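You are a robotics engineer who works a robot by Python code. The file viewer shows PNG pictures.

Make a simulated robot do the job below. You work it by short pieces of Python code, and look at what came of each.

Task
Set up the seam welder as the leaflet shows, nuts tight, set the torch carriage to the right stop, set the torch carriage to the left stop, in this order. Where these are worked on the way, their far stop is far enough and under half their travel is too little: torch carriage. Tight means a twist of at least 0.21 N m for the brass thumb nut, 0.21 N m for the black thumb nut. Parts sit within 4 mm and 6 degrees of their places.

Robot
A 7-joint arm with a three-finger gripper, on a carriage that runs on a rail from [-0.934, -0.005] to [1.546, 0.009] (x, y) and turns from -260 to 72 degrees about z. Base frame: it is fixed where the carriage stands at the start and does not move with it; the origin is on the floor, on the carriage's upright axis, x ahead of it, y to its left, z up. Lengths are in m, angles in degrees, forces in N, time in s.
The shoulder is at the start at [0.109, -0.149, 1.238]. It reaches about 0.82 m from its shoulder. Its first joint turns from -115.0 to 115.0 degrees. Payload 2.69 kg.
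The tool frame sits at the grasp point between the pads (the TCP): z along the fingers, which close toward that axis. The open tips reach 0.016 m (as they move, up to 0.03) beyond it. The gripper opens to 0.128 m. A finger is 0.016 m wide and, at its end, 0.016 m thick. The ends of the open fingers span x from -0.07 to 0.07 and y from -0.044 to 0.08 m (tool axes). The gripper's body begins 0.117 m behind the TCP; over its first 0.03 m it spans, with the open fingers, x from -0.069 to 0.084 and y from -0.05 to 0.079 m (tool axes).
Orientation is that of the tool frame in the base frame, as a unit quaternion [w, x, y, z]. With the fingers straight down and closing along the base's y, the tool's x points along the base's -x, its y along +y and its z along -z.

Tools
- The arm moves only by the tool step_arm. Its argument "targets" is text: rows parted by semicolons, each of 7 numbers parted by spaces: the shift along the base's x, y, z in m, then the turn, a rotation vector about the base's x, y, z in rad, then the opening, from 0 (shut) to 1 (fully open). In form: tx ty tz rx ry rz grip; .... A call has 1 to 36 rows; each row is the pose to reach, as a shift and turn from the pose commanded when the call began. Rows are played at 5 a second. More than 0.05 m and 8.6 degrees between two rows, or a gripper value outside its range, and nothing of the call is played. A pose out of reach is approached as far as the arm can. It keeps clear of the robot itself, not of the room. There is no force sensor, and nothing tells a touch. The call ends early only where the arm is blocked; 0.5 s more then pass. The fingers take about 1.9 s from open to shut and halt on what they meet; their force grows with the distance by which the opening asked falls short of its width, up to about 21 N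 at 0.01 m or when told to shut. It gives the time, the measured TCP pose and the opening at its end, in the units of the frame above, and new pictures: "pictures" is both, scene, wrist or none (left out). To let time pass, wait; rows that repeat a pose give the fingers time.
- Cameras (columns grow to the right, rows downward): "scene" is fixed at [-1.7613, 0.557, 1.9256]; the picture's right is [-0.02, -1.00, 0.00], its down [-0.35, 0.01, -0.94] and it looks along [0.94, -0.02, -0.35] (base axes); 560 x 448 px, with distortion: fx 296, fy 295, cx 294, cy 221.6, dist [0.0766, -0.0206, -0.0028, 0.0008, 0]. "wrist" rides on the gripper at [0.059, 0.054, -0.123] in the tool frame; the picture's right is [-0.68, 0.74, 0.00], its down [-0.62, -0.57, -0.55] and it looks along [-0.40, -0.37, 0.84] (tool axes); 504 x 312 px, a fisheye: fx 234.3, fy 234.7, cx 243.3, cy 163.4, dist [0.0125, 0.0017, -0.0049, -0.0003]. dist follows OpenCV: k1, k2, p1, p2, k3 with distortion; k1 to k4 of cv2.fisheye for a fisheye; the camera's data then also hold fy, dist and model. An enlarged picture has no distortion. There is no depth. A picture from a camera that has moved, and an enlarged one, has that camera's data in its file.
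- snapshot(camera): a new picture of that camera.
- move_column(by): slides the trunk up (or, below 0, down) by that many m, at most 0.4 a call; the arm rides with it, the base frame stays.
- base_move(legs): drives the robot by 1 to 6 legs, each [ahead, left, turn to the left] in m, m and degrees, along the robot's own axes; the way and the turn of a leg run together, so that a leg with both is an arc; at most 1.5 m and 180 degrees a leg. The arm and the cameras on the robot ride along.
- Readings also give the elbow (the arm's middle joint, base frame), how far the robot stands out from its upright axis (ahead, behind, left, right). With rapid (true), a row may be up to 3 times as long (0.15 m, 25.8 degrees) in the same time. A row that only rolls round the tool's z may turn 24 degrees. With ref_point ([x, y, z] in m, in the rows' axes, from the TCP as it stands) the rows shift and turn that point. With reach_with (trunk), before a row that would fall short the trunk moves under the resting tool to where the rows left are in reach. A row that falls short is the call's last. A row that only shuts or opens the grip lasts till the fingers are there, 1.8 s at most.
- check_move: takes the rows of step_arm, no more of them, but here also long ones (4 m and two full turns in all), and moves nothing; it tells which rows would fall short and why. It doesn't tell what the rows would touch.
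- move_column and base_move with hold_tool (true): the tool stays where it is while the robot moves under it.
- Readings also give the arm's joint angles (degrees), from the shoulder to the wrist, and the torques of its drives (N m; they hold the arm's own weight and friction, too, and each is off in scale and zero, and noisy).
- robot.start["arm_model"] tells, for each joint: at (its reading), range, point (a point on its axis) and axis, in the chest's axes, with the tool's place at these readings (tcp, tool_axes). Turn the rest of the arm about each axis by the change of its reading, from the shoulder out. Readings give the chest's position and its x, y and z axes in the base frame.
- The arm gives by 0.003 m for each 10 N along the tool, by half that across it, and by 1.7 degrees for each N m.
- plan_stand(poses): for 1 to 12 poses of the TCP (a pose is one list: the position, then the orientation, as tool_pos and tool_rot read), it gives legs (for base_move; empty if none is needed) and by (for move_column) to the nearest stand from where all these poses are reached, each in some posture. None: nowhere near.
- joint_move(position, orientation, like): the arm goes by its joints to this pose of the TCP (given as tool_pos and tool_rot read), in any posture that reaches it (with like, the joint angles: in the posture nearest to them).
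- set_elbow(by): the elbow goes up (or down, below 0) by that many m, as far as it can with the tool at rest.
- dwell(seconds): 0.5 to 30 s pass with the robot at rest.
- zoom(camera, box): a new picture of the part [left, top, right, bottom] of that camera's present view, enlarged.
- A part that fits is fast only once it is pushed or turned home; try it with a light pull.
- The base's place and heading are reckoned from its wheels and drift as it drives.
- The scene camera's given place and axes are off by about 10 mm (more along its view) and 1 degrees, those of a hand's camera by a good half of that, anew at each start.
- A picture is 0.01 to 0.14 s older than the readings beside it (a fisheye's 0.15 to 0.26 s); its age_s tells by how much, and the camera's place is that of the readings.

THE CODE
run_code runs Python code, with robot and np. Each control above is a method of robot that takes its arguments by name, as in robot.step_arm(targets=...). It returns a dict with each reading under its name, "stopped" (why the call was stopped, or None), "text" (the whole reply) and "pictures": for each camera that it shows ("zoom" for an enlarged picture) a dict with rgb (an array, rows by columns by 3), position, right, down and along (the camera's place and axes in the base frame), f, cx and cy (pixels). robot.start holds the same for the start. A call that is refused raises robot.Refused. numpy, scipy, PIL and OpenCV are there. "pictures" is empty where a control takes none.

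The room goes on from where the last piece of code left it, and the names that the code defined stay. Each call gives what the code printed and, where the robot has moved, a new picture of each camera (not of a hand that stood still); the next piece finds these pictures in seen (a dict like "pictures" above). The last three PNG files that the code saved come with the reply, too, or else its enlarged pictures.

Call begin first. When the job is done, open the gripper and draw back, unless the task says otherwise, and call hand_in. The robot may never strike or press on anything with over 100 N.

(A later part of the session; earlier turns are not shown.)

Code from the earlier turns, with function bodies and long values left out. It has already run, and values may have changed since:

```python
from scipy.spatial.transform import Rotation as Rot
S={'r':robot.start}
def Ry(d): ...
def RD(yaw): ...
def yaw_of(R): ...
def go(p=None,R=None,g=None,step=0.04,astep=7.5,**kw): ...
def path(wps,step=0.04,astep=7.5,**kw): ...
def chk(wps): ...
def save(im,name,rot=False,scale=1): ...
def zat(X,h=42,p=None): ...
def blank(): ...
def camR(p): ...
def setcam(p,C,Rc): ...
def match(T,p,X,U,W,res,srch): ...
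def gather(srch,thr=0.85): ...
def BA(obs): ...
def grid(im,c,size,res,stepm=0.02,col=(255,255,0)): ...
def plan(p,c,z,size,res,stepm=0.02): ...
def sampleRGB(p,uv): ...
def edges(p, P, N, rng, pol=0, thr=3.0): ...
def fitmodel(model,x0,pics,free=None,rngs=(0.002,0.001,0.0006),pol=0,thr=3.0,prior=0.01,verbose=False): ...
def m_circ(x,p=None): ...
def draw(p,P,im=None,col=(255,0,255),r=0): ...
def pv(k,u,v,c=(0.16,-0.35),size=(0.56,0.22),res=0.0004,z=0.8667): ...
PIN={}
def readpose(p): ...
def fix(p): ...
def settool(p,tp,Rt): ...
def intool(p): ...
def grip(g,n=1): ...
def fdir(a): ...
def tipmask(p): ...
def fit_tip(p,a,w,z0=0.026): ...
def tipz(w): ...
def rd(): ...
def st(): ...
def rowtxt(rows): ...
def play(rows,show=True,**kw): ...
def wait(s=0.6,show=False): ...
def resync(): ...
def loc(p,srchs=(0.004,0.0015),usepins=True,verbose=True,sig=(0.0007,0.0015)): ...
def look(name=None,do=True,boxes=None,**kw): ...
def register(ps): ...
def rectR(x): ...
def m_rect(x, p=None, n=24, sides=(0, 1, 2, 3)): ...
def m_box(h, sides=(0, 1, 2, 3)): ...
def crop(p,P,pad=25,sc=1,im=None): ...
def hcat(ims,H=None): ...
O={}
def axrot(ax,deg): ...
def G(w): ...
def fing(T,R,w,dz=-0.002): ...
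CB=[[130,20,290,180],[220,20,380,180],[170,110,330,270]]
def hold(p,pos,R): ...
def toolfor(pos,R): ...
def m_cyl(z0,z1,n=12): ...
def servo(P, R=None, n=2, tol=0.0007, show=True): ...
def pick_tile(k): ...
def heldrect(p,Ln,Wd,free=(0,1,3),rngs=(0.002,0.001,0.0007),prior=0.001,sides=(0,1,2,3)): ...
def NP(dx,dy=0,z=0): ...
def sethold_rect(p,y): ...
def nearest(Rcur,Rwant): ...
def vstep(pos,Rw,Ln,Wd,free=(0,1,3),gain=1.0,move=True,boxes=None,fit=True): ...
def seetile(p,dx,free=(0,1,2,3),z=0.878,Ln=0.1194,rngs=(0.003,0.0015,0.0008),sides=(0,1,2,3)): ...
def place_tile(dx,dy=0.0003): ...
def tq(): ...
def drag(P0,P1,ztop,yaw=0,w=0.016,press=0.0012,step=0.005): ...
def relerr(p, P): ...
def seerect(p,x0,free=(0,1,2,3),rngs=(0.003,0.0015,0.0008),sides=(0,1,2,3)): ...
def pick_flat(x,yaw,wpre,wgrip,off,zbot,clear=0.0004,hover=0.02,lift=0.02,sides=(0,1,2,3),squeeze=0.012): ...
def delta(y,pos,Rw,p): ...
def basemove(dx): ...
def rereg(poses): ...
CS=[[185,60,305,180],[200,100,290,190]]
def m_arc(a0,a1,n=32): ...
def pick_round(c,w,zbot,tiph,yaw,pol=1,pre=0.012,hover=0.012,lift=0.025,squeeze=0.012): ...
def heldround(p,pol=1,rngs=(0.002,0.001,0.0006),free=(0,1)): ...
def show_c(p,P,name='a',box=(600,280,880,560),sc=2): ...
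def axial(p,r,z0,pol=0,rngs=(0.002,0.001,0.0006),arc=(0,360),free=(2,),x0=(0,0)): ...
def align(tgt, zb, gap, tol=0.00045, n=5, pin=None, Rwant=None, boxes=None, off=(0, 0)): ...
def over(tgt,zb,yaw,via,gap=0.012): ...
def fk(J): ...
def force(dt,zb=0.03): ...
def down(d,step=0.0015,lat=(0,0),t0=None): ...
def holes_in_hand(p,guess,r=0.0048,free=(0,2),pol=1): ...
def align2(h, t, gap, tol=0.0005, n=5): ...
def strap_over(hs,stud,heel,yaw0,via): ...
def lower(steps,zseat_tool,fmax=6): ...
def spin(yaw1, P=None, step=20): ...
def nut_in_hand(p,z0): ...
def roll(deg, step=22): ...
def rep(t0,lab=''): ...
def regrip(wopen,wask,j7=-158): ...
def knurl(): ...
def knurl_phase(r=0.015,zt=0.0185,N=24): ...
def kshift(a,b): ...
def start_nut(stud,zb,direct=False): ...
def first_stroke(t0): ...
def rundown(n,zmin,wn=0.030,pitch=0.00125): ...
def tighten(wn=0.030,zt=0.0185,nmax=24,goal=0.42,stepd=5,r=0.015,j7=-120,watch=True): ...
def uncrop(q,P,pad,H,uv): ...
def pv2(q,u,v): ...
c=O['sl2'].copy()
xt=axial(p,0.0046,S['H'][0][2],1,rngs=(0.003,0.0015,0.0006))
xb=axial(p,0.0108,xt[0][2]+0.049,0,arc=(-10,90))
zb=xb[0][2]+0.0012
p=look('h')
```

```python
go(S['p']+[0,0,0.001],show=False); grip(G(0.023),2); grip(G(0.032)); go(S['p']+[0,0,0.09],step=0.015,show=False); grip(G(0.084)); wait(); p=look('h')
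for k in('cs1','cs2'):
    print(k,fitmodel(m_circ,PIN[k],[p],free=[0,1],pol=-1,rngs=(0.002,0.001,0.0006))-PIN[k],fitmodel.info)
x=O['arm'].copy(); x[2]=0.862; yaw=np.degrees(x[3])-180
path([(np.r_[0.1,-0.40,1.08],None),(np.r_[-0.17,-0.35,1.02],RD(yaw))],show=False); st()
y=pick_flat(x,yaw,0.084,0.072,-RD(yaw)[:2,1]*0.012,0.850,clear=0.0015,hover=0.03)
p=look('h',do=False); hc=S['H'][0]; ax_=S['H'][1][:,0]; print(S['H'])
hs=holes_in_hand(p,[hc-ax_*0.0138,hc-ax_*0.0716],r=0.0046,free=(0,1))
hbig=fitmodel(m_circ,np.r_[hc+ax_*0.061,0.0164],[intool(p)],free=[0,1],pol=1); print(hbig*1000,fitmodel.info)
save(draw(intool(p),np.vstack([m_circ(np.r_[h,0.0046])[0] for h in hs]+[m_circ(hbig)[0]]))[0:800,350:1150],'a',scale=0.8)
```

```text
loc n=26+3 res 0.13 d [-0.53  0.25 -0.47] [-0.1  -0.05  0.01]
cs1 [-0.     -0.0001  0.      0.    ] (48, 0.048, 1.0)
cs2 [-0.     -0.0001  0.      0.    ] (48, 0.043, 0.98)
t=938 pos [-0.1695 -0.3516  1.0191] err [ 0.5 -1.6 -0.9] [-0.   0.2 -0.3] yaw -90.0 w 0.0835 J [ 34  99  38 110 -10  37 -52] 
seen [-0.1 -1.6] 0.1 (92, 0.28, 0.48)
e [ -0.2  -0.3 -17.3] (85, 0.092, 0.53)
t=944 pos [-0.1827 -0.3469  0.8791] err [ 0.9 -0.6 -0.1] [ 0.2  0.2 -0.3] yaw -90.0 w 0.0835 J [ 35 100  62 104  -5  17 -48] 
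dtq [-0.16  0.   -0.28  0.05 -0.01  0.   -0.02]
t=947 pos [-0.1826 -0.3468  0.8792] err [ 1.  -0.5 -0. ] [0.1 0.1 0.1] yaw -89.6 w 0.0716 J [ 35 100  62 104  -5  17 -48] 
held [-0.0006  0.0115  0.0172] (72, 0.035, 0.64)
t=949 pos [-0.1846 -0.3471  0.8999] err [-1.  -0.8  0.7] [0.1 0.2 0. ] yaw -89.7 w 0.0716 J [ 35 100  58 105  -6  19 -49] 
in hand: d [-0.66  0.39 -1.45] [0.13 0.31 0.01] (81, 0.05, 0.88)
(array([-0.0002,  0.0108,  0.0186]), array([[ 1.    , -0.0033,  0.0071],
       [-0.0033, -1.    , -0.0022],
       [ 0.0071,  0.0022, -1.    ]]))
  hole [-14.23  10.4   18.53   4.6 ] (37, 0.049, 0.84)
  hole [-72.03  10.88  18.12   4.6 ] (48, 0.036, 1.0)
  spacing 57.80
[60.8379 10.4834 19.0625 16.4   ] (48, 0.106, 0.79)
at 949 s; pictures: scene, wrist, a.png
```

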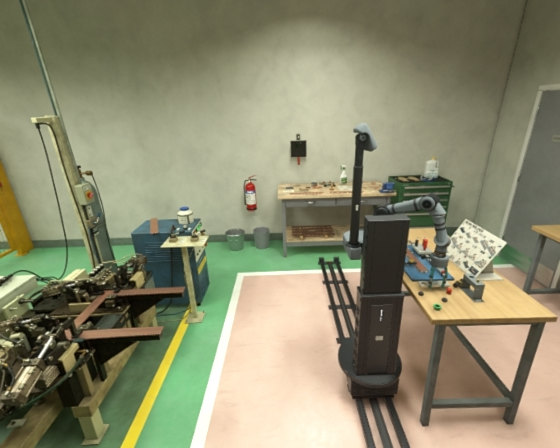

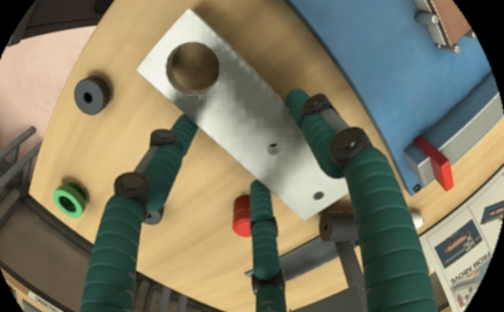

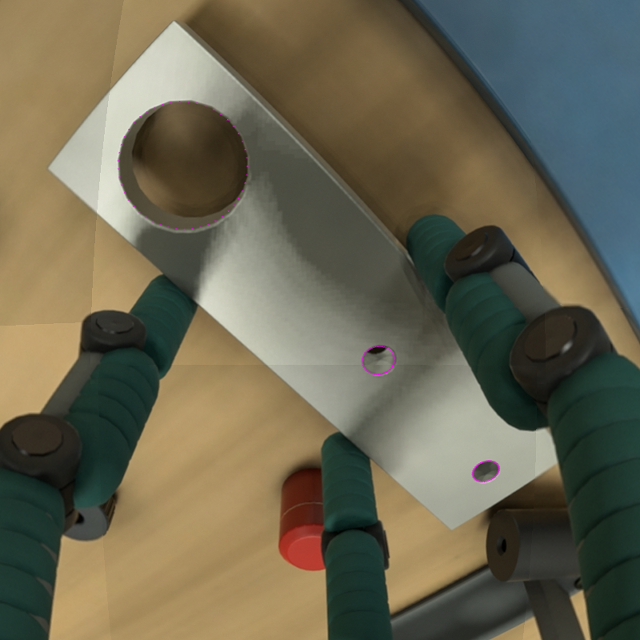

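```python
hs[0][1]=0.0106; hs[1][1]=0.0108
hb=[k+[0,0,0.012] for k in hs]
stud,heel=PIN['cs1'],PIN['cs2']
v=RD(-90)@(hb[1]-hb[0]); a=np.arctan2(*(heel[:2]-stud[:2])[::-1])-np.arctan2(v[1],v[0]); R=RD(-90+np.degrees((a+np.pi)%(2*np.pi)-np.pi))
P=stud[:3]+[0,0,0.02]-R@hb[0]; print(P,yaw_of(R))
path([(np.r_[S['p'][:2],1.0],None),(np.r_[-0.05,-0.37,1.07],R),(np.r_[P[:2],1.07],R),(P,R,None,0.012)],step=0.03,show=False); st()
p,e=align2(hb,[stud,heel],0.002)
holes_in_hand(p,hs,r=0.0046,free=(0,1))
save(p['rgb'][100:800,450:1150],'a',scale=0.8)
```

```text
[ 0.2769 -0.4142  1.0384] -89.69711337832378
t=954 pos [ 0.2759 -0.4163  1.0374] err [-1.  -2.1 -1. ] [0.1 0.2 0. ] yaw -89.7 w 0.0716 J [ 11  54  46  86 -15  56  10] 
  align [  1.67   1.13 -16.71] 2nd [1.69 1.18] yaw 0.02 tilt [-0.11 -0.24]
  align [-0.63 -0.16 -0.51] 2nd [-0.55 -0.11] yaw 0.08 tilt [-0.13 -0.28]
  align [-0.63 -0.08 -0.57] 2nd [-0.55 -0.03] yaw 0.08 tilt [-0.12 -0.27]
  align [-0.55  0.05  0.27] 2nd [-0.52  0.1 ] yaw 0.03 tilt [-0.1  -0.27]
  align [0.29 0.14 0.12] 2nd [0.31 0.2 ] yaw 0.02 tilt [-0.11 -0.24]
  hole [-12.83  11.53  18.53   4.6 ] (48, 0.062, 0.94)
  hole [-70.82  10.73  18.12   4.6 ] (7, 0.336, 0.43)
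  spacing 57.99
at 960 s; pictures: scene, wrist, a.png
```

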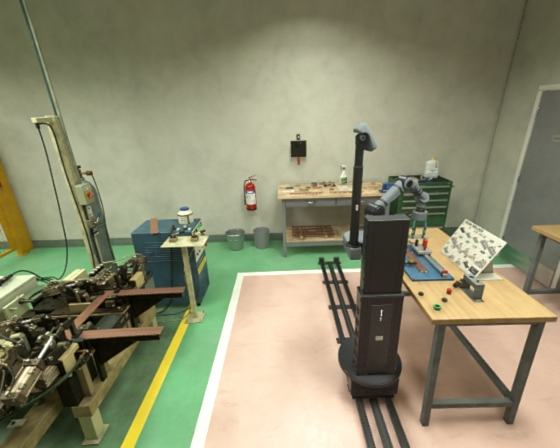

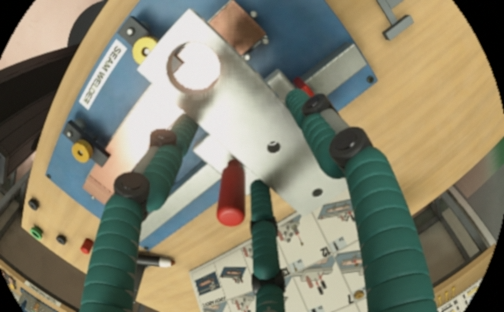

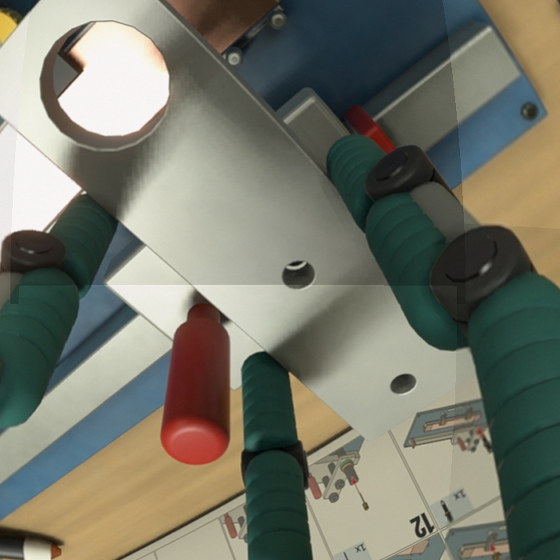

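```python
def m_arm(x,p=None):
    R=rectR(x); Ps=[];Ns=[];Ts=[]
    for s,r in((-0.0138,0.0046),(-0.0716,0.0046),(0.0612,0.0164)):
        P,N,T=m_circ(np.r_[s,0,0,r]); Ps.append(x[:3]+P@R.T); Ns.append(-N@R.T); Ts.append(T@R.T)
    P,N,T=m_rect(np.r_[x[:6],0.1751,0.0496]); return np.vstack(Ps+[P]),np.vstack(Ns+[N]),np.vstack(Ts+[T])
def arm_in_hand(p,rngs=(0.003,0.0015,0.0007)):
    x0=np.r_[p['T']+p['RT']@S['H'][0],Rot.from_matrix(p['RT']@S['H'][1]).as_euler('ZYX')]
    x=fitmodel(m_arm,x0,[p],rngs=rngs,thr=2); hold(p,x[:3],rectR(x)); print('arm',x[:3],np.round(np.degrees(x[3:]),2),'in hand',np.round(S['H'][0]*1000,2),fitmodel.info); return x
x=arm_in_hand(p); x=arm_in_hand(p)
print([np.round((x[:3]+rectR(x)@[s,0,-0.012]-c[:3])*1000,2) for s,c in((-0.0138,stud),(-0.0716,heel))], force(tq()-tq()))
save(draw(p,m_arm(x)[0])[0:800,350:1150],'a')
```

```text
arm [ 0.2875 -0.4148  0.9996] [90.37 -1.14 -0.24] in hand [-0.44 10.78 20.74] (219, 0.089, 0.85)
arm [ 0.2875 -0.4148  0.9996] [90.37 -1.15 -0.27] in hand [-0.44 10.78 20.73] (219, 0.093, 0.84)
[array([-0.  ,  0.07, -0.57]), array([-0.14,  0.03, -2.59])] [0. 0. 0. 0.]
at 960 s; pictures: a.png
```

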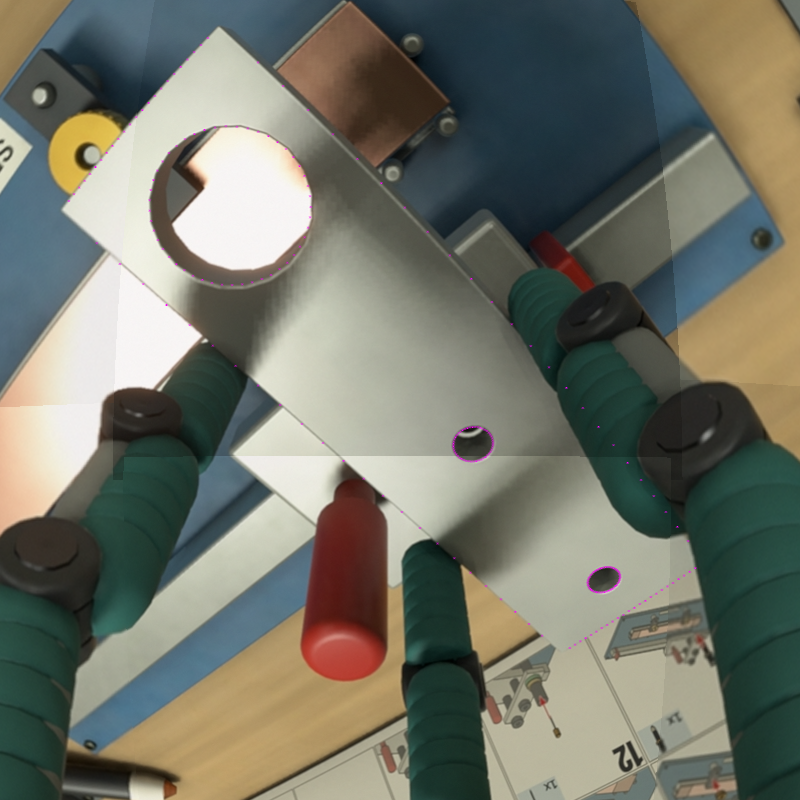

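```python
t0=tq()
dR=Rot.from_rotvec(np.radians([-0.9,0,0])).as_matrix(); arm=np.array([0,-0.043,-0.03])
go(S['p']+arm-dR@arm+[0,0,-0.004],dR@S['R'],step=0.002,show=False); wait(0.5); print(force(tq()-t0))
for i in range(5):
    dz,f=down(0.005 if i<3 else 0.003,0.002,t0=t0)
    if f[2]>9: break
    if np.hypot(*f[:2])>2.5: go(S['p']+np.r_[f[:2],0]*0.00018,show=False)
p=look('h'); x=arm_in_hand(p)
save(draw(p,m_arm(x)[0])[0:800,350:1150],'a',scale=0.8)
```

```text
[-0.03  0.23 -0.47 -0.  ]
  down 3.5 of 5.0, lag 1.2 F [ 0.16 -0.01 -0.52  0.02]
  down 6.3 of 5.0, lag -0.1 F [ 0.01  0.05 -0.68  0.02]
  down 5.6 of 5.0, lag -0.7 F [ 0.23  0.05 -0.74  0.01]
  down 2.6 of 3.0, lag -0.3 F [ 0.23  0.02 -0.48  0.02]
  down 2.2 of 3.0, lag 0.5 F [ 0.31 -1.    4.96  0.05]
loc n=17+1 res 0.11 d [-0.15  1.78  1.39] [-0.04 -0.    0.04]
arm [ 0.2874 -0.4135  0.9771] [90.71  2.24  0.35] in hand [ 0.16 10.86 20.14] (197, 0.199, 0.5)
at 968 s; pictures: scene, wrist, a.png
```

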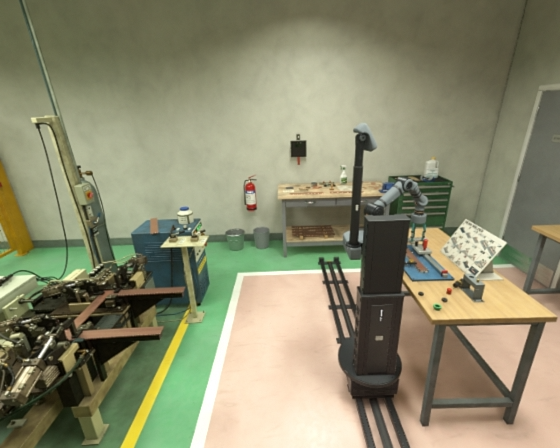

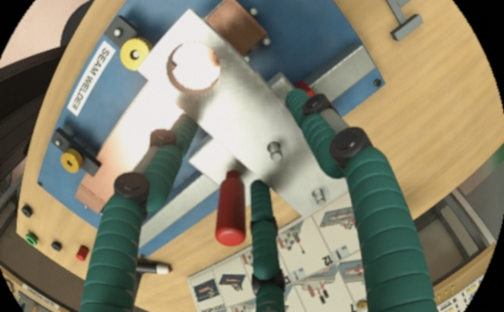

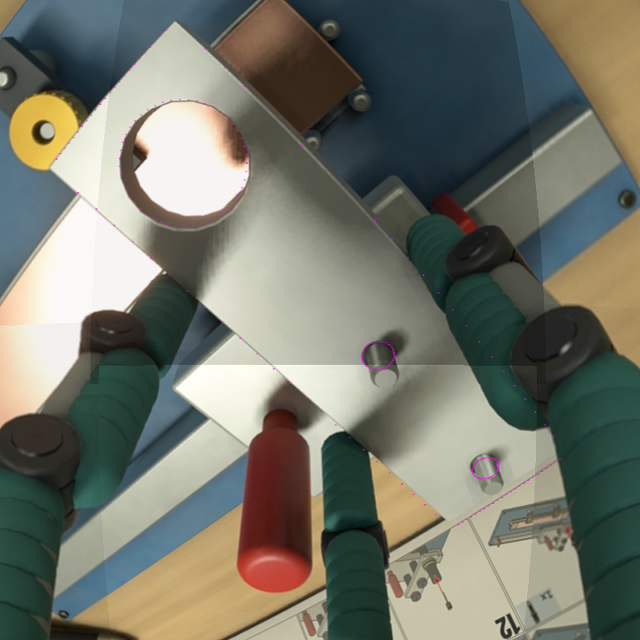

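```python
for w in (0.068,0.072,0.076,0.080): grip(G(w),2)
go(S['p']+[0,0,0.06],step=0.01,show=False); grip(G(0.11)); wait(); pa=look('h')
go((0.36,-0.42,1.03),Ry(25)@RD(-137),show=False); wait(show=True); pb=look('h')
x=fitmodel(m_arm,np.r_[0.2875,-0.4147,0.976,np.radians(90.4),0,0],[pa,pb],rngs=(0.003,0.0015,0.0007)); print(x[:3],np.degrees(x[3:]),fitmodel.info); O['armset']=x
for k in('cs1','cs2'):
    print(k,fitmodel(m_circ,PIN[k],[pa,pb],free=[0,1,2],pol=0,rngs=(0.001,0.0006))-PIN[k],fitmodel.info)
z=fix(zat(np.array([0.288,-0.43,0.96]),90)); settool(z,pb['T'],pb['RT']); save(draw(z,m_arm(x)[0]),'a',rot=True,scale=1.5)
```

```text
loc n=28+1 res 0.10 d [ 0.6   0.08 -0.01] [-0.07  0.07  0.06]
t=977 pos [ 0.3595 -0.4202  1.0303] err [-0.5 -0.2  0.3] [ 0.2 -0.1  0.1] yaw -134.1 w 0.1098 J [ 42  -5  80  17 -62 130  52] 
loc n=23+2 res 0.09 d [-1.12  0.59 -0.26] [-0.02  0.04  0.01]
[ 0.2866 -0.4144  0.976 ] [90.3245  0.0158  0.1876] (413, 0.126, 0.66)
cs1 [-0.      0.0001  0.0007  0.    ] (88, 0.061, 0.74)
cs2 [-0.0001 -0.0001 -0.0001  0.    ] (91, 0.042, 0.87)
at 977 s; pictures: scene, wrist, a.png
```

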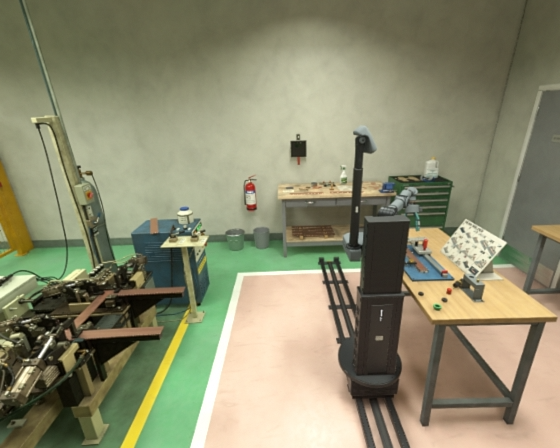

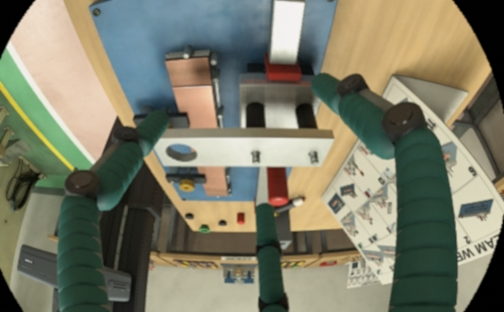

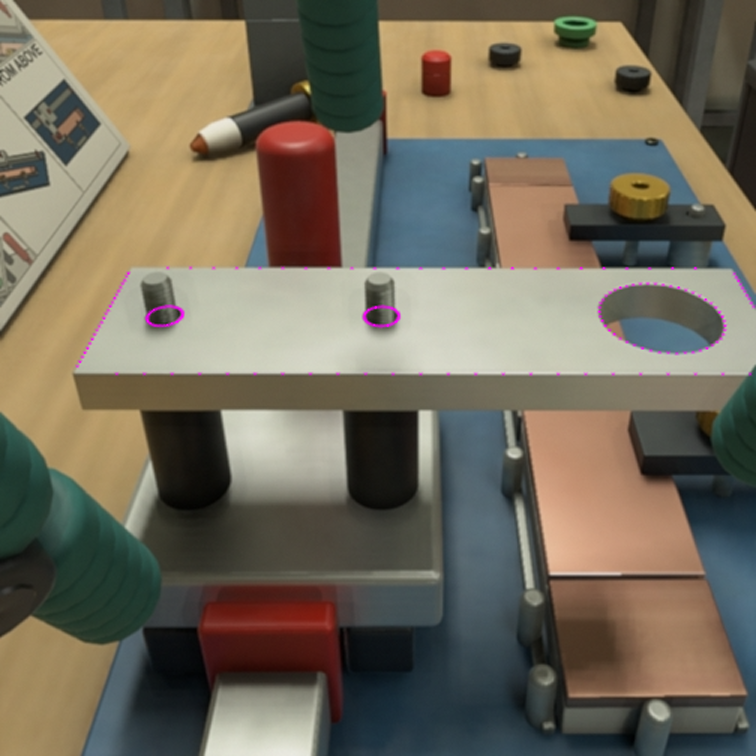

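```python
path([(np.r_[0.33,-0.40,1.10],RD(-90)),(np.r_[0.05,-0.36,1.10],RD(-47.7),1.0)],show=False)
basemove(0.15)
ps=rereg([((0.22,-0.37,1.11),RD(-60)),((0.10,-0.35,1.08),RD(-30)),((-0.03,-0.35,1.05),RD(-15))])
path([(np.r_[-0.25,-0.34,1.0],RD(-50),G(0.05))],show=False)
c=O['kn1'].copy(); c[2]=0.8665; c[3]=0.0046
p,y=pick_round(c,0.030,0.850,0.0065,-50); zt=nut_in_hand(p,S['H'][0][2]); zb=zt+0.0163
q=intool(p); show_c(q,np.vstack([m_circ(np.r_[0,0,zt,0.0146])[0],m_circ(np.r_[0,0,zt+0.012,0.015])[0]]),sc=1.3);
```

```text
[0.033, -0.0024, 0.4] None
loc n=37+5 res 0.08 d [ 0.47  0.42 -1.07] [0.01 0.03 0.03]
loc n=31+4 res 0.13 d [ 0.27  0.47 -0.46] [-0.02  0.03  0.04]
loc n=24+5 res 0.14 d [0.05 0.78 0.28] [ 0.11 -0.1  -0.05]
register rot [ 0.0333 -0.0161  0.0161] b [ 0.2435 -0.1213 -0.4182] sd [0.1708 0.1722 0.5513]
cmd offset [0.5099 2.206  0.7485] [-0.1693  0.1484  0.0445]
seen [ 0.  -0.2] (48, 0.133, 0.75)
e [ 0.3  1.9 -7.9] (48, 0.128, 0.67)
t=1000 pos [-0.3165 -0.3433  0.8851] err [-1.4 -1.4 -1.3] [-0.2  0.2 -0. ] yaw -50.0 w 0.0416 J [  98   57   66   81  -10   37 -114] 
t=1003 pos [-0.3165 -0.3433  0.8851] err [-1.4 -1.4 -1.3] [-0.2  0.2 -0. ] yaw -50.0 w 0.0293 J [  98   57   66   81  -10   37 -114] 
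in hand [ 0.68  0.29 18.6 ] 0.0046 (43, 0.085, 0.81)
top (array([0.    , 0.    , 0.0188, 0.0146]), (30, 0.145, 0.67)) hole (array([0.    , 0.    , 0.0199, 0.0046]), (26, 0.072, 0.81))
at 1005 s; pictures: scene, wrist, a.png
```

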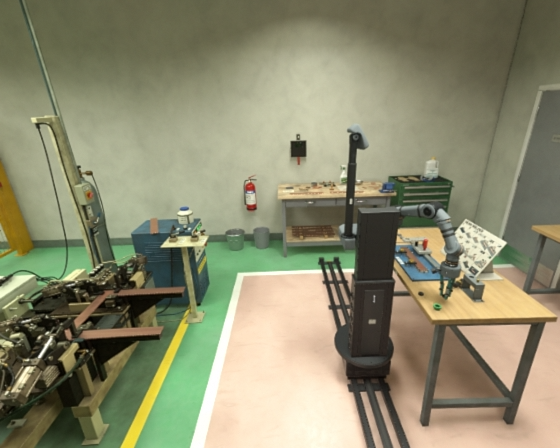

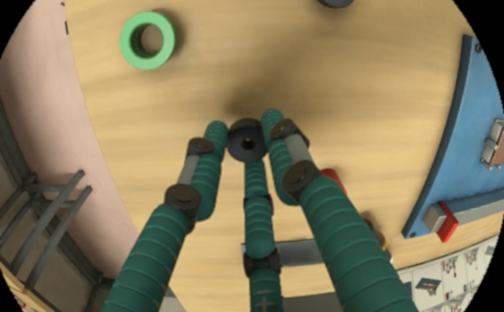

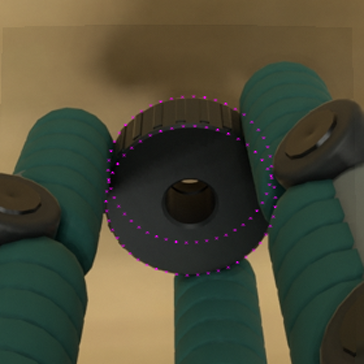

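```python
over(PIN['cs1'],zb,-15,[(np.r_[S['p'][:2],1.0],None),(np.r_[0.0,-0.37,1.07],RD(-15)),(np.r_[0.25,-0.42,1.07],RD(-15))]); st()
d,t0=start_nut(PIN['cs1'],zb)
assert d[2]<-4.5
ok=first_stroke(t0); print('engaged',ok)
if ok:
    rundown(5,0.976+0.0347)
    p=look('h',verbose=False); zt=nut_in_hand(p,0.0185); print('nut top',(p['T']+p['RT']@[0,0,zt]))
blank()
```

```text
t=1010 pos [ 0.2873 -0.4297  1.0347] err [-0.3 -1.3 -0.3] [-0.1 -0.1  0.1] yaw -14.9 w 0.0293 J [ 34  46  33 112 -10  41 -75] 
  align [ 0.7   0.4  -9.03] tilt [0.04 0.01]
  align [-0.24  0.51 -0.95] tilt [0.07 0.02]
  align [ 0.72 -0.6   0.28] tilt [0.05 0.01]
  align [-0.26  0.79 -0.58] tilt [0.04 0.01]
  align [-0.36 -0.44  0.68] tilt [0.05 0.01]
  down 4.2 of 5.0, lag 0.3 F [ 0.09  0.05 -0.45  0.01]
  down 1.8 of 1.5, lag 0.0 F [-0.09  0.02 -0.21 -0.03]
  down 0.0 of 1.5, lag 1.5 F [ 0.23 -1.79  3.35 -0.  ]
nut bottom vs stud top [-0.22  0.24 -5.1 ]
t=1020 pos [ 0.2883 -0.4291  1.0185] err [-0.2 -1.7  1.5] [-0.2  0.   0.2] yaw -14.8 w 0.0293 J [ 33  47  35 113 -10  37 -74] 
turn z 1018.1 xy [-0.3 -1.7] F [ 0.44 -0.21  1.29] tw -0.02 t7 -0.05 lag -0.2 w 0.0293 J [ 22  61  39 105 -11  43  27]
turn z 1017.7 xy [ 0.4 -1.8] F [ 0.51 -0.38 -0.54] tw -0.01 t7 -0.06 lag -0.3 w 0.0293 J [ 13  71  42  97 -12  47 129]
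turn z 1017.6 xy [ 0.4 -1.6] F [-0.98 -0.24  1.44] tw 0.00 t7 -0.05 lag -0.3 w 0.0293 J [ 11  74  43  95 -13  49 162]
pull z 1017.6 xy [ 0.5 -1.7] F [  0.55   0.59 -11.31] tw 0.03 t7 -0.10 lag -0.2 w 0.0293 J [ 11  74  43  95 -13  49 161]
engaged True
s0 z 1014.3 xy [-0.6 -0.2] F [ 0.03  0.33 -9.04] tw 0.08 t7 -0.13 lag -0.1 w 0.029 J [ 11  74  43  95 -12  48 147]
s1 z 1014.9 xy [-1.  -1.1] F [-0.33  0.2  -6.03] tw 0.09 t7 -0.12 lag 0.1 w 0.0288 J [ 12  73  43  96 -12  47 148]
s2 z 1012.2 xy [-0.2 -0.3] F [ 0.1   0.14 -5.29] tw 0.07 t7 -0.14 lag 0.0 w 0.0291 J [ 12  73  43  96 -12  47 148]
s3 z 1013.8 xy [-0.3 -1.4] F [ 0.51  2.41 -6.34] tw -0.02 t7 -0.01 lag -0.1 w 0.0289 J [ 11  74  44  95 -13  48 147]
s4 z 1010.7 xy [-1.6 -0.7] F [ 0.44  0.52 -3.25] tw 0.16 t7 -0.22 lag -0.1 w 0.0295 J [ 12  74  44  96 -12  48 147]
top (array([0.    , 0.    , 0.0181, 0.0146]), (32, 0.113, 0.66)) hole (array([0.    , 0.    , 0.0174, 0.0046]), (22, 0.145, 0.68))
nut top [ 0.2863 -0.4286  0.9934]
at 1086 s; pictures: scene, wrist
```

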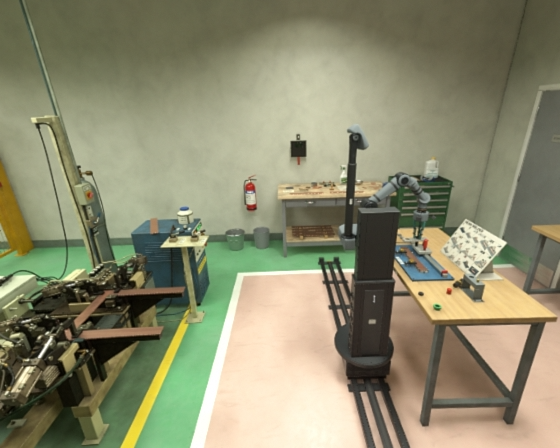

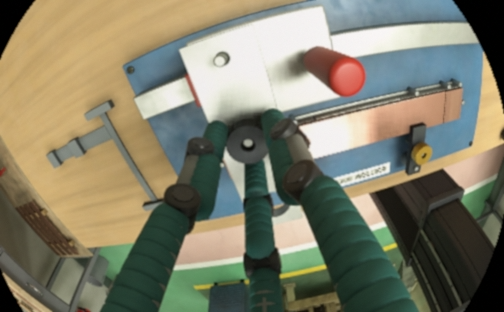

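```python
tw=tighten(zt=0.0185,nmax=30)
blank()
```

```text
twist/lag/slip: 0.07/0.5/2.2 0.19/0.4/2.5 0.46/0.9/3.0
at 1095 s; pictures: scene, wrist
```

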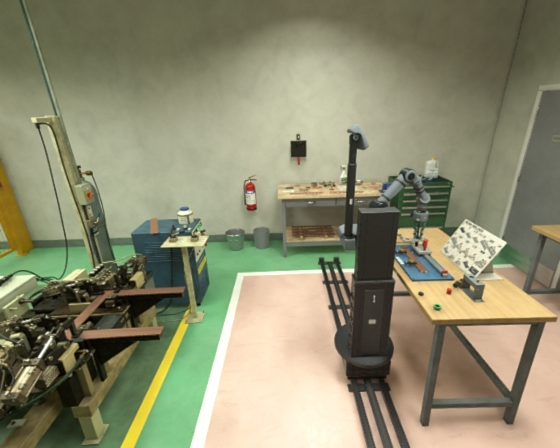

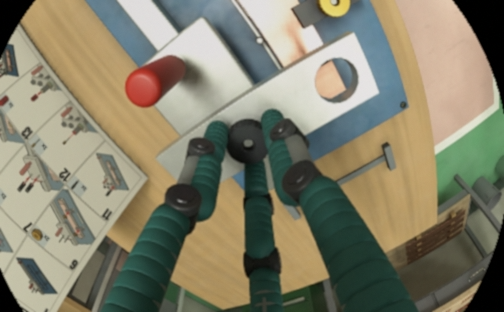

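```python
b0=tq()[6]-tw; a=knurl_phase(); out=[]
for i in range(6):
    roll(2.5); wait(0.5); tw=tq()[6]-b0; lag=np.degrees(Rot.from_matrix(rd()[1].T@S['R']).as_rotvec()[2]); b=knurl_phase(); out.append('%.2f/%.1f/%.1f'%(tw,lag,kshift(a,b))); a=b
    if tw>0.56: break
print(out)
grip(G(0.040)); go(S['p']+[0,0,0.05],step=0.01,show=False); print(yaw_of(S['R']))
go(np.r_[0.29,-0.46,1.07],RD(-70),G(0.09),show=False); wait(); p=look('h')
x=fitmodel(m_circ,PIN['cs2']-[0.0013,0,0,0],[p],free=[0,1],pol=-1,rngs=(0.002,0.001,0.0006)); print(x,fitmodel.info); PIN['cs2']=x
path([(np.r_[0.0,-0.36,1.07],RD(-50),G(0.05)),(np.r_[-0.25,-0.25,1.0],RD(-50))],show=False); st()
c=O['kn2'].copy(); c[2]=0.8665; c[3]=0.0046
p,y=pick_round(c,0.030,0.850,0.0065,-50); zt=nut_in_hand(p,S['H'][0][2]); zb=zt+0.0163
q=intool(p); show_c(q,np.vstack([m_circ(np.r_[0,0,zt,0.0146])[0],m_circ(np.r_[0,0,zt+0.012,0.015])[0]]),sc=1.3);
```

```text
['0.64/1.2/-2.0']
5.700000000000029
loc n=30+3 res 0.14 d [-0.9  -0.62 -0.08] [-0.08  0.06 -0.08]
[ 0.2872 -0.4862  0.9887  0.003 ] (40, 0.038, 0.72)
t=1105 pos [-0.2503 -0.2499  0.9996] err [-0.3  0.1 -0.4] [-0.3 -0.1  0.2] yaw -49.8 w 0.0497 J [  85   81   41  106  -10   39 -126] 
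seen [-0.   1.5] (48, 0.234, 0.44)
e [ -0.2  -0.5 -10.9] (48, 0.132, 0.69)
t=1111 pos [-0.2502 -0.2364  0.8847] err [ 0.5 -0.4 -0.1] [-0.2 -0.1  0.2] yaw -49.8 w 0.042 J [  84   84   60  102   -5   21 -124] 
t=1113 pos [-0.2503 -0.2364  0.8846] err [ 0.4 -0.4 -0.2] [-0.2 -0.1  0.2] yaw -49.8 w 0.0289 J [  84   84   60  102   -5   21 -124] 
in hand [ 0.36  0.08 18.1 ] 0.0046 (38, 0.102, 0.71)
top (array([0.    , 0.    , 0.0179, 0.0146]), (31, 0.098, 0.77)) hole (array([0.    , 0.    , 0.0188, 0.0046]), (21, 0.097, 0.76))
at 1115 s; pictures: scene, wrist, a.png
```

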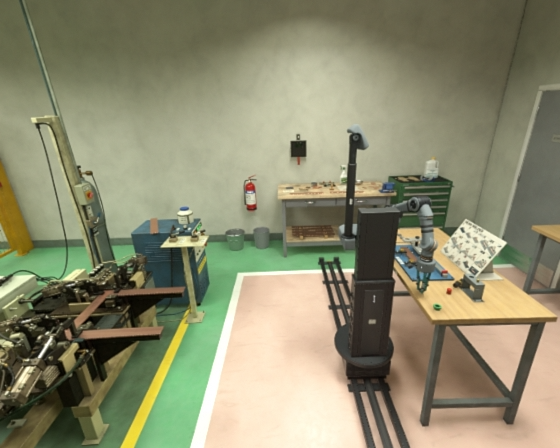

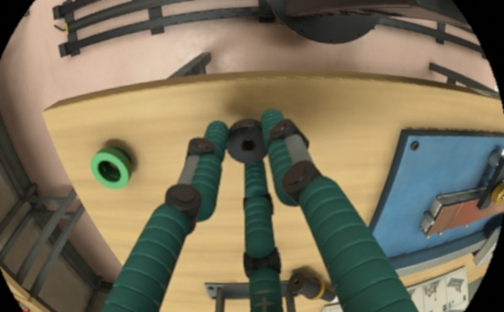

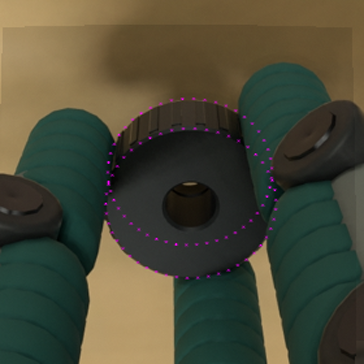

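```python
over(PIN['cs2'],zb,-10,[(np.r_[S['p'][:2],1.0],None),(np.r_[0.0,-0.37,1.07],RD(-10)),(np.r_[0.25,-0.47,1.07],RD(-10))]); st()
d,t0=start_nut(PIN['cs2'],zb)
assert d[2]<-4.5
ok=first_stroke(t0); print('engaged',ok)
if ok:
    rundown(4,0.976+0.0347)
    p=look('h',verbose=False); zt=nut_in_hand(p,0.0185); print('nut top',(p['T']+p['RT']@[0,0,zt]))
blank()
```

```text
t=1121 pos [ 0.2869 -0.4878  1.0347] err [-0.4 -1.6 -0.3] [-0.2 -0.1  0. ] yaw -10.0 w 0.0289 J [ 36  44  40  95 -14  51 -84] 
  align [ 0.3   1.14 -9.1 ] tilt [ 0.18 -0.03]
  align [ 0.48 -0.43  0.34] tilt [ 0.17 -0.05]
  align [-0.41  0.01 -0.4 ] tilt [ 0.17 -0.03]
  align [-0.41  0.07 -0.15] tilt [ 0.16 -0.04]
  align [0.65 0.09 0.16] tilt [ 0.17 -0.04]
  down 3.7 of 5.0, lag -0.3 F [1.09 0.1  0.18 0.  ]
  down 0.8 of 1.5, lag 0.4 F [ 0.39  0.04 -0.15 -0.  ]
  down 0.4 of 1.5, lag 1.5 F [ 0.15 -0.13 -0.14 -0.  ]
  down 2.6 of 1.5, lag 0.4 F [ 0.42 -1.92  0.16  0.  ]
  down 0.0 of 1.5, lag 1.9 F [ 0.34 -0.4   5.58 -0.01]
nut bottom vs stud top [-0.05  0.08 -6.44]
t=1132 pos [ 0.2882 -0.4865  1.0166] err [ 0.9 -1.1  1.9] [-0.2 -0.1  0. ] yaw -10.0 w 0.0289 J [ 36  45  42  96 -12  48 -83] 
turn z 1016.2 xy [ 1.  -1.3] F [ 0.75 -0.24  3.83] tw -0.01 t7 -0.09 lag -0.3 w 0.0289 J [ 26  58  46  88 -14  54  18]
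turn z 1016.0 xy [ 0.5 -0.5] F [0.2  0.08 2.86] tw -0.02 t7 -0.05 lag -0.1 w 0.0289 J [ 17  68  50  79 -16  59 120]
turn z 1015.8 xy [ 0.4 -0.5] F [ 0.23 -0.36  1.65] tw -0.01 t7 -0.06 lag -0.3 w 0.0289 J [ 14  72  52  76 -16  61 161]
pull z 1015.8 xy [ 0.4 -0.5] F [ -0.57   0.97 -10.57] tw 0.05 t7 -0.12 lag -0.1 w 0.0289 J [ 14  72  52  76 -16  61 161]
engaged True
s0 z 1013.8 xy [ 0.2 -2. ] F [-0.17  0.64 -7.69] tw 0.05 t7 -0.10 lag -0.1 w 0.0291 J [ 14  71  53  76 -16  60 149]
s1 z 1012.2 xy [-1.5 -2.1] F [-0.08  0.59 -8.09] tw 0.03 t7 -0.08 lag -0.0 w 0.0288 J [ 14  71  52  77 -16  59 148]
s2 z 1011.7 xy [ 0.1 -1.2] F [ 0.   -0.15 -4.58] tw 0.09 t7 -0.14 lag -0.3 w 0.0292 J [ 14  71  52  77 -16  60 148]
s3 z 1010.1 xy [-0.4 -0.4] F [ 2.23 -2.68 -4.16] tw -0.05 t7 0.03 lag -0.3 w 0.0293 J [ 15  70  51  78 -16  59 148]
top (array([0.    , 0.    , 0.0167, 0.0146]), (31, 0.082, 0.77)) hole (array([0.    , 0.    , 0.0161, 0.0046]), (21, 0.107, 0.62))
nut top [ 0.2865 -0.4859  0.9935]
at 1186 s; pictures: scene, wrist
```

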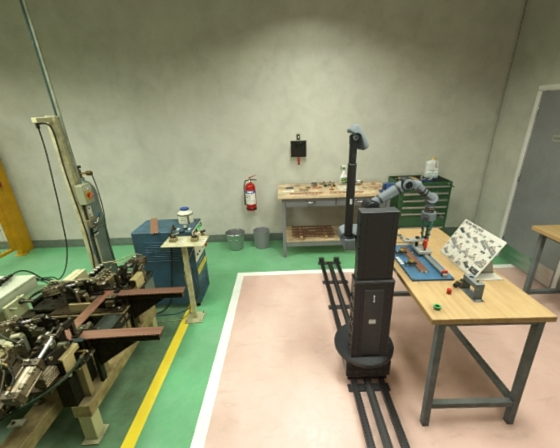

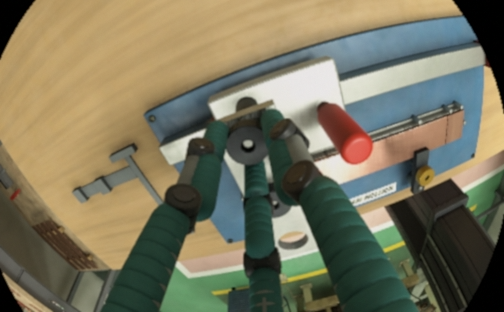

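```python
tw=tighten(zt=0.0175,nmax=50,goal=0.44,j7=-150)
if tw>0.44:
    grip(G(0.040)); go(S['p']+[0,0,0.06],step=0.01,show=False); print(yaw_of(S['R']),S['r']['joint angles'])
    go(np.r_[0.29,-0.45,1.08],RD(-60),G(0.11),show=False); go((0.365,-0.44,1.025),Ry(32)@RD(-137),show=False); wait(show=True); pb=look('h')
    z=fix(zat(np.array([0.287,-0.457,0.98]),60)); save(z['rgb'],'a',rot=True,scale=1.5)
else: blank()
```

```text
twist/lag/slip: 0.05/0.3/0.2 0.03/0.0/0.2 0.11/0.4/0.2 0.04/0.3/0.2 0.04/0.1/0.2 0.17/0.2/0.2 0.07/0.2/0.2 0.12/0.3/0.2 0.11/0.3/0.2 0.11/0.2/0.2 0.21/0.4/0.2 0.15/0.4/0.2 0.20/0.4/0.2 0.18/0.4/0.2 0.16/0.1/0.2 0.21/0.4/0.2 0.21/0.4/0.2 0.18/0.6/0.2 0.23/0.6/0.0 0.24/0.5/0.0 0.27/0.4/0.0 0.24/0.3/0.0 0.32/0.6/0.0 0.31/0.7/-0.2 0.30/0.5/-0.5 0.30/0.7/-0.2 0.38/0.4/-0.2 0.35/0.7/-0.2 0.32/0.5/-0.8 0.33/0.8/-1.5 0.32/0.6/4.8 -0.13/-0.3/-6.5 -0.05/0.1/-4.8 0.10/0.4/2.8 0.27/0.7/2.5 0.46/1.0/3.0
-130.40000000000003 [27.4, 55.9, 39.6, 86.8, -16.9, 62.6, 30.8]
t=1239 pos [ 0.3639 -0.4412  1.0242] err [-1.1 -1.2 -0.8] [-0.1  0.2 -0.2] yaw -132.5 w 0.1101 J [ 16  40  62  63 -54  90  66] 
loc n=26+2 res 0.13 d [ 0.15  0.32 -0.23] [-0.09  0.16 -0.02]
at 1239 s; pictures: scene, wrist, a.png
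```

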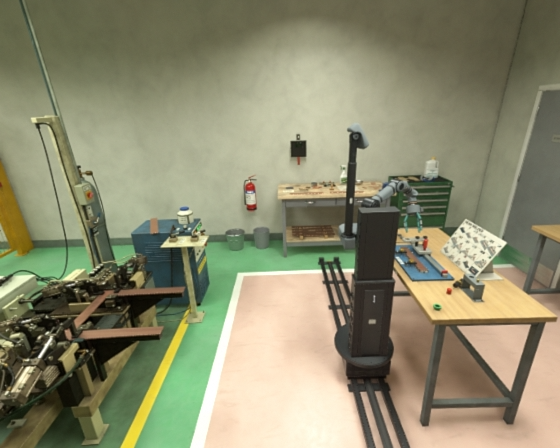

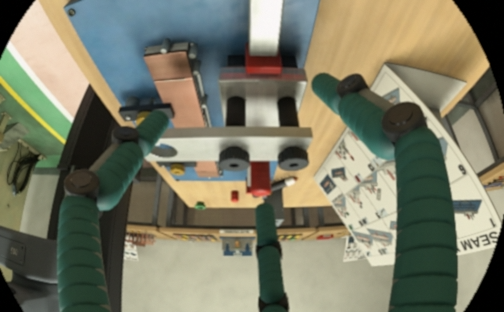

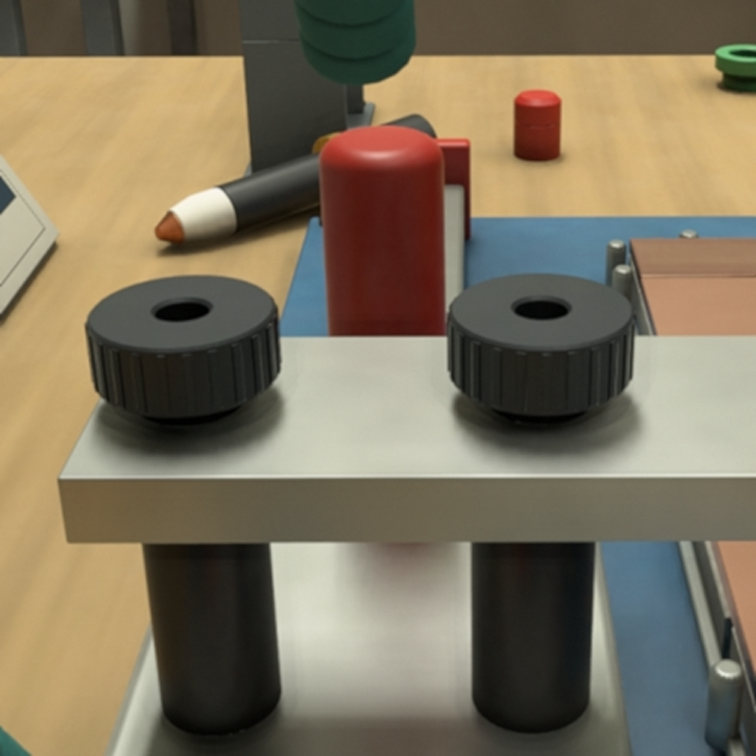

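```python
path([(np.r_[0.33,-0.46,1.07],RD(-90)),(np.r_[0.2865,-0.486,1.045],RD(-20),G(0.042))],show=False); grip(G(0.042)); wait(); p=look('h')
y=fitmodel(m_circ,np.r_[0.2865,-0.486,0.993,0.0046],[p],free=[0,1],pol=1); print(y,fitmodel.info)
y1=fitmodel(m_circ,np.r_[0.286,-0.428,0.993,0.0046],[p],free=[0,1],pol=1); print(y1,fitmodel.info)
go(S['p']+relerr(p,np.r_[y[:2],0.993+0.030]),step=0.006,show=False); wait(); p=look('h'); e=relerr(p,np.r_[y[:2],0.993+0.0175]); print(e*1000)
go(S['p']+e*[0.7,0.7,1],step=0.004,show=False)
tw=tighten(zt=0.0175,nmax=28,goal=0.56,j7=-100,stepd=3.5)
grip(G(0.040)); go(S['p']+[0,0,0.06],step=0.01,show=False); print(yaw_of(S['R']),S['r']['joint angles'])
blank()
```

```text
loc n=19+0 res 0.07 d [-0.55 -0.11  0.19] [-0.04  0.1  -0.05]
[ 0.2868 -0.4858  0.993   0.0046] (36, 0.082, 0.92)
[ 0.2864 -0.4283  0.993   0.0046] (39, 0.163, 0.56)
loc n=15+0 res 0.07 d [-0.72 -0.21 -0.68] [-0.01  0.06 -0.03]
[  0.3316   0.0131 -12.5209]
twist/lag/slip: 0.04/0.0/-2.0 0.14/0.3/2.0 0.24/0.6/1.0 0.42/0.6/2.8 0.58/0.9/2.8
-10.900000000000015 [36.4, 44.4, 36.6, 93.6, -15.6, 58.2, -84.8]
at 1258 s; pictures: scene, wrist
```

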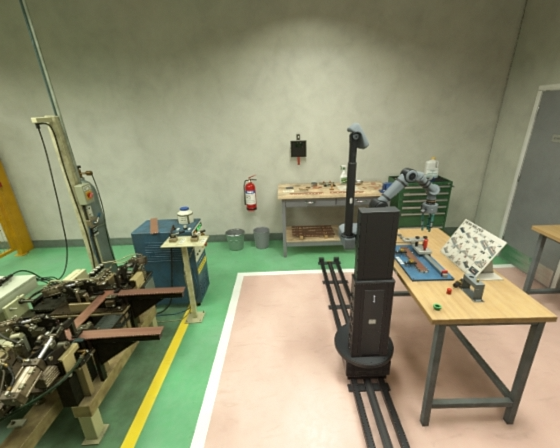

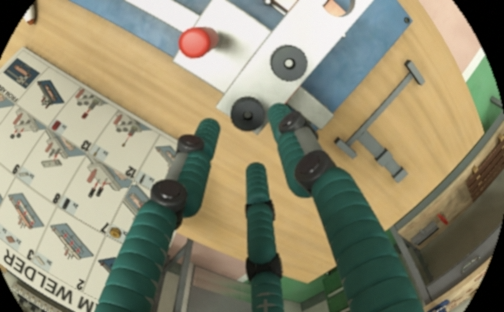

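```python
go(np.r_[0.28,-0.40,1.08],RD(-47.7),G(0.10),show=False); wait(); pa=look('h')
xa=O['armset'].copy(); xa=fitmodel(m_arm,xa,[pa],free=[0,1,3],rngs=(0.002,0.001,0.0006)); HB=fitmodel(m_circ,np.r_[xa[:3]+rectR(xa)@[0.0612,0,0],0.0164],[pa],free=[0,1,3],pol=0); print(xa,HB,fitmodel.info)
path([(np.r_[0.0,-0.36,1.07],RD(-50)),(np.r_[-0.30,-0.27,0.97],Ry(20)@RD(-137))],show=False); wait(show=True); p=look('h',do=False)
z=fix(zat(O['bush'][:3],36)); c=fitmodel(m_circ,np.r_[O['bush'][:3],0.0126],[z],free=[0,1],pol=1); print(c,fitmodel.info)
im=z['rgb'].copy()
for r_,z_,col in((0.0205,0.872,(255,0,255)),(0.0205,0.862,(255,255,0)),(0.016,0.850,(0,255,255))): draw(z,m_circ(np.r_[c[:2],z_,r_])[0],im,col)
save(im,'a',rot=True)
```

```text
loc n=21+3 res 0.12 d [-0.12 -0.06 -0.21] [0.01 0.01 0.04]
[ 0.2857 -0.4141  0.976   1.5741  0.0003  0.0033] [ 0.2854 -0.3532  0.976   0.0165] (45, 0.056, 0.98)
t=1265 pos [-0.2999 -0.271   0.9696] err [ 0.1 -1.  -0.4] [ 0.1 -0.2 -0. ] yaw -135.3 w 0.0997 J [ 57 104  53  93 -29  19  -5] 
[-0.3796 -0.2681  0.8724  0.0126] (48, 0.211, 0.48)
at 1265 s; pictures: scene, wrist, a.png
```

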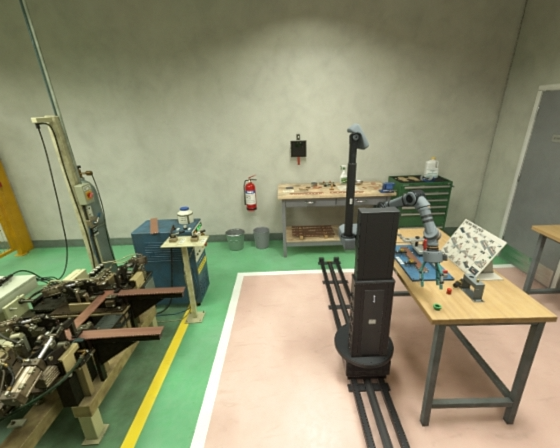

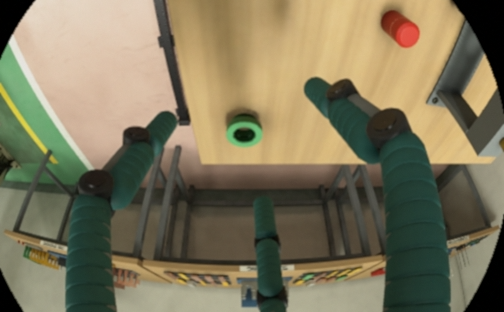

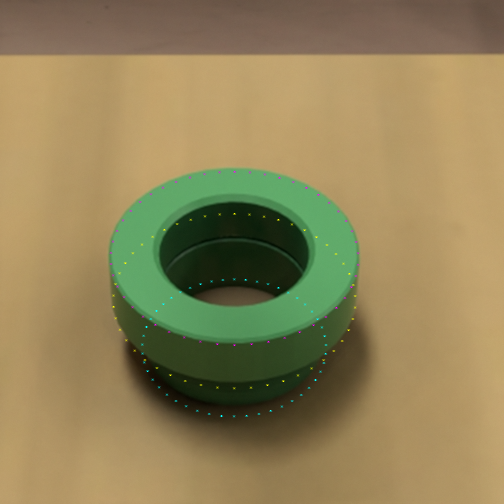

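```python
go(np.r_[-0.36,-0.27,0.97],RD(-90),show=False)
c=np.r_[c[:2],0.8725,0.0126]
p,y=pick_round(c,0.0415,0.850,0.0142,-90)
zt=S['H'][0][2]; xt=axial(p,0.0203,zt,0,arc=(185,255)); print('top',xt); zt=xt[0][2]; zb=zt+0.0222
over(HB,zb,-47.7,[(np.r_[S['p'][:2],1.0],None),(np.r_[0.0,-0.35,1.07],RD(-47.7)),(np.r_[0.25,-0.35,1.07],RD(-47.7))],gap=0.03); st()
wait(); p=look('h'); print(fitmodel(m_circ,HB,[p],free=[0,1],pol=0)-HB,fitmodel.info)
p,e=align(HB,zb,0.002)
f=lower([0.006],0.976+zt+0.010)
p=look('h'); print('top',p['T']+p['RT']@[0,0,zt]); save(p['rgb'][200:700,500:1000],'a',scale=0.9)
```

```text
seen [-2.7 -0.2] (47, 0.13, 0.68)
e [-0.5 -0.3 -6.4] (47, 0.127, 0.7)
t=1273 pos [-0.3828 -0.2672  0.8933] err [-1.5 -0.3 -0.4] [-0.2  0.3  0.2] yaw -89.8 w 0.0533 J [100  67  71  68 -12  47 -88] 
t=1275 pos [-0.3829 -0.2671  0.8933] err [-1.6 -0.2 -0.4] [-0.2  0.3  0.2] yaw -89.8 w 0.0409 J [100  67  71  68 -12  47 -88] 
in hand [ 0.96  0.68 20.8 ] 0.0126 (40, 0.084, 0.78)
top (array([0.    , 0.    , 0.0211, 0.0203]), (31, 0.048, 0.84))
t=1283 pos [ 0.2852 -0.3534  1.0498] err [-0.2 -0.3  0.4] [ 0.   0.  -0.2] yaw -47.9 w 0.0409 J [ 15  68  27 120 -10  38 -44] 
loc n=21+4 res 0.10 d [ 0.13 -0.35 -1.51] [-0.05  0.1   0.07]
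[-0.     -0.0002  0.      0.    ] (36, 0.113, 0.64)
  align [  0.62   0.44 -27.27] tilt [-0.03 -0.16]
  align [ 0.21  0.51 -0.59] tilt [-0.03 -0.17]
  align [ 0.27  0.53 -0.62] tilt [-0.03 -0.17]
  align [ 0.18 -0.52  0.45] tilt [-0.06 -0.18]
  align [-0.65  0.52  0.59] tilt [-0.01 -0.16]
  down 4.8 of 6.0, lag 0.3 F [ 0.05 -0.08  0.26  0.01]
  down 8.2 of 8.7, lag 0.8 F [-0.01  0.41  4.94 -0.01]
  left to seat 0.5
loc n=20+1 res 0.10 d [-0.31  1.05  0.18] [-0.02  0.05 -0.05]
top [ 0.2851 -0.3534  0.9866]
at 1294 s; pictures: scene, wrist, a.png
```

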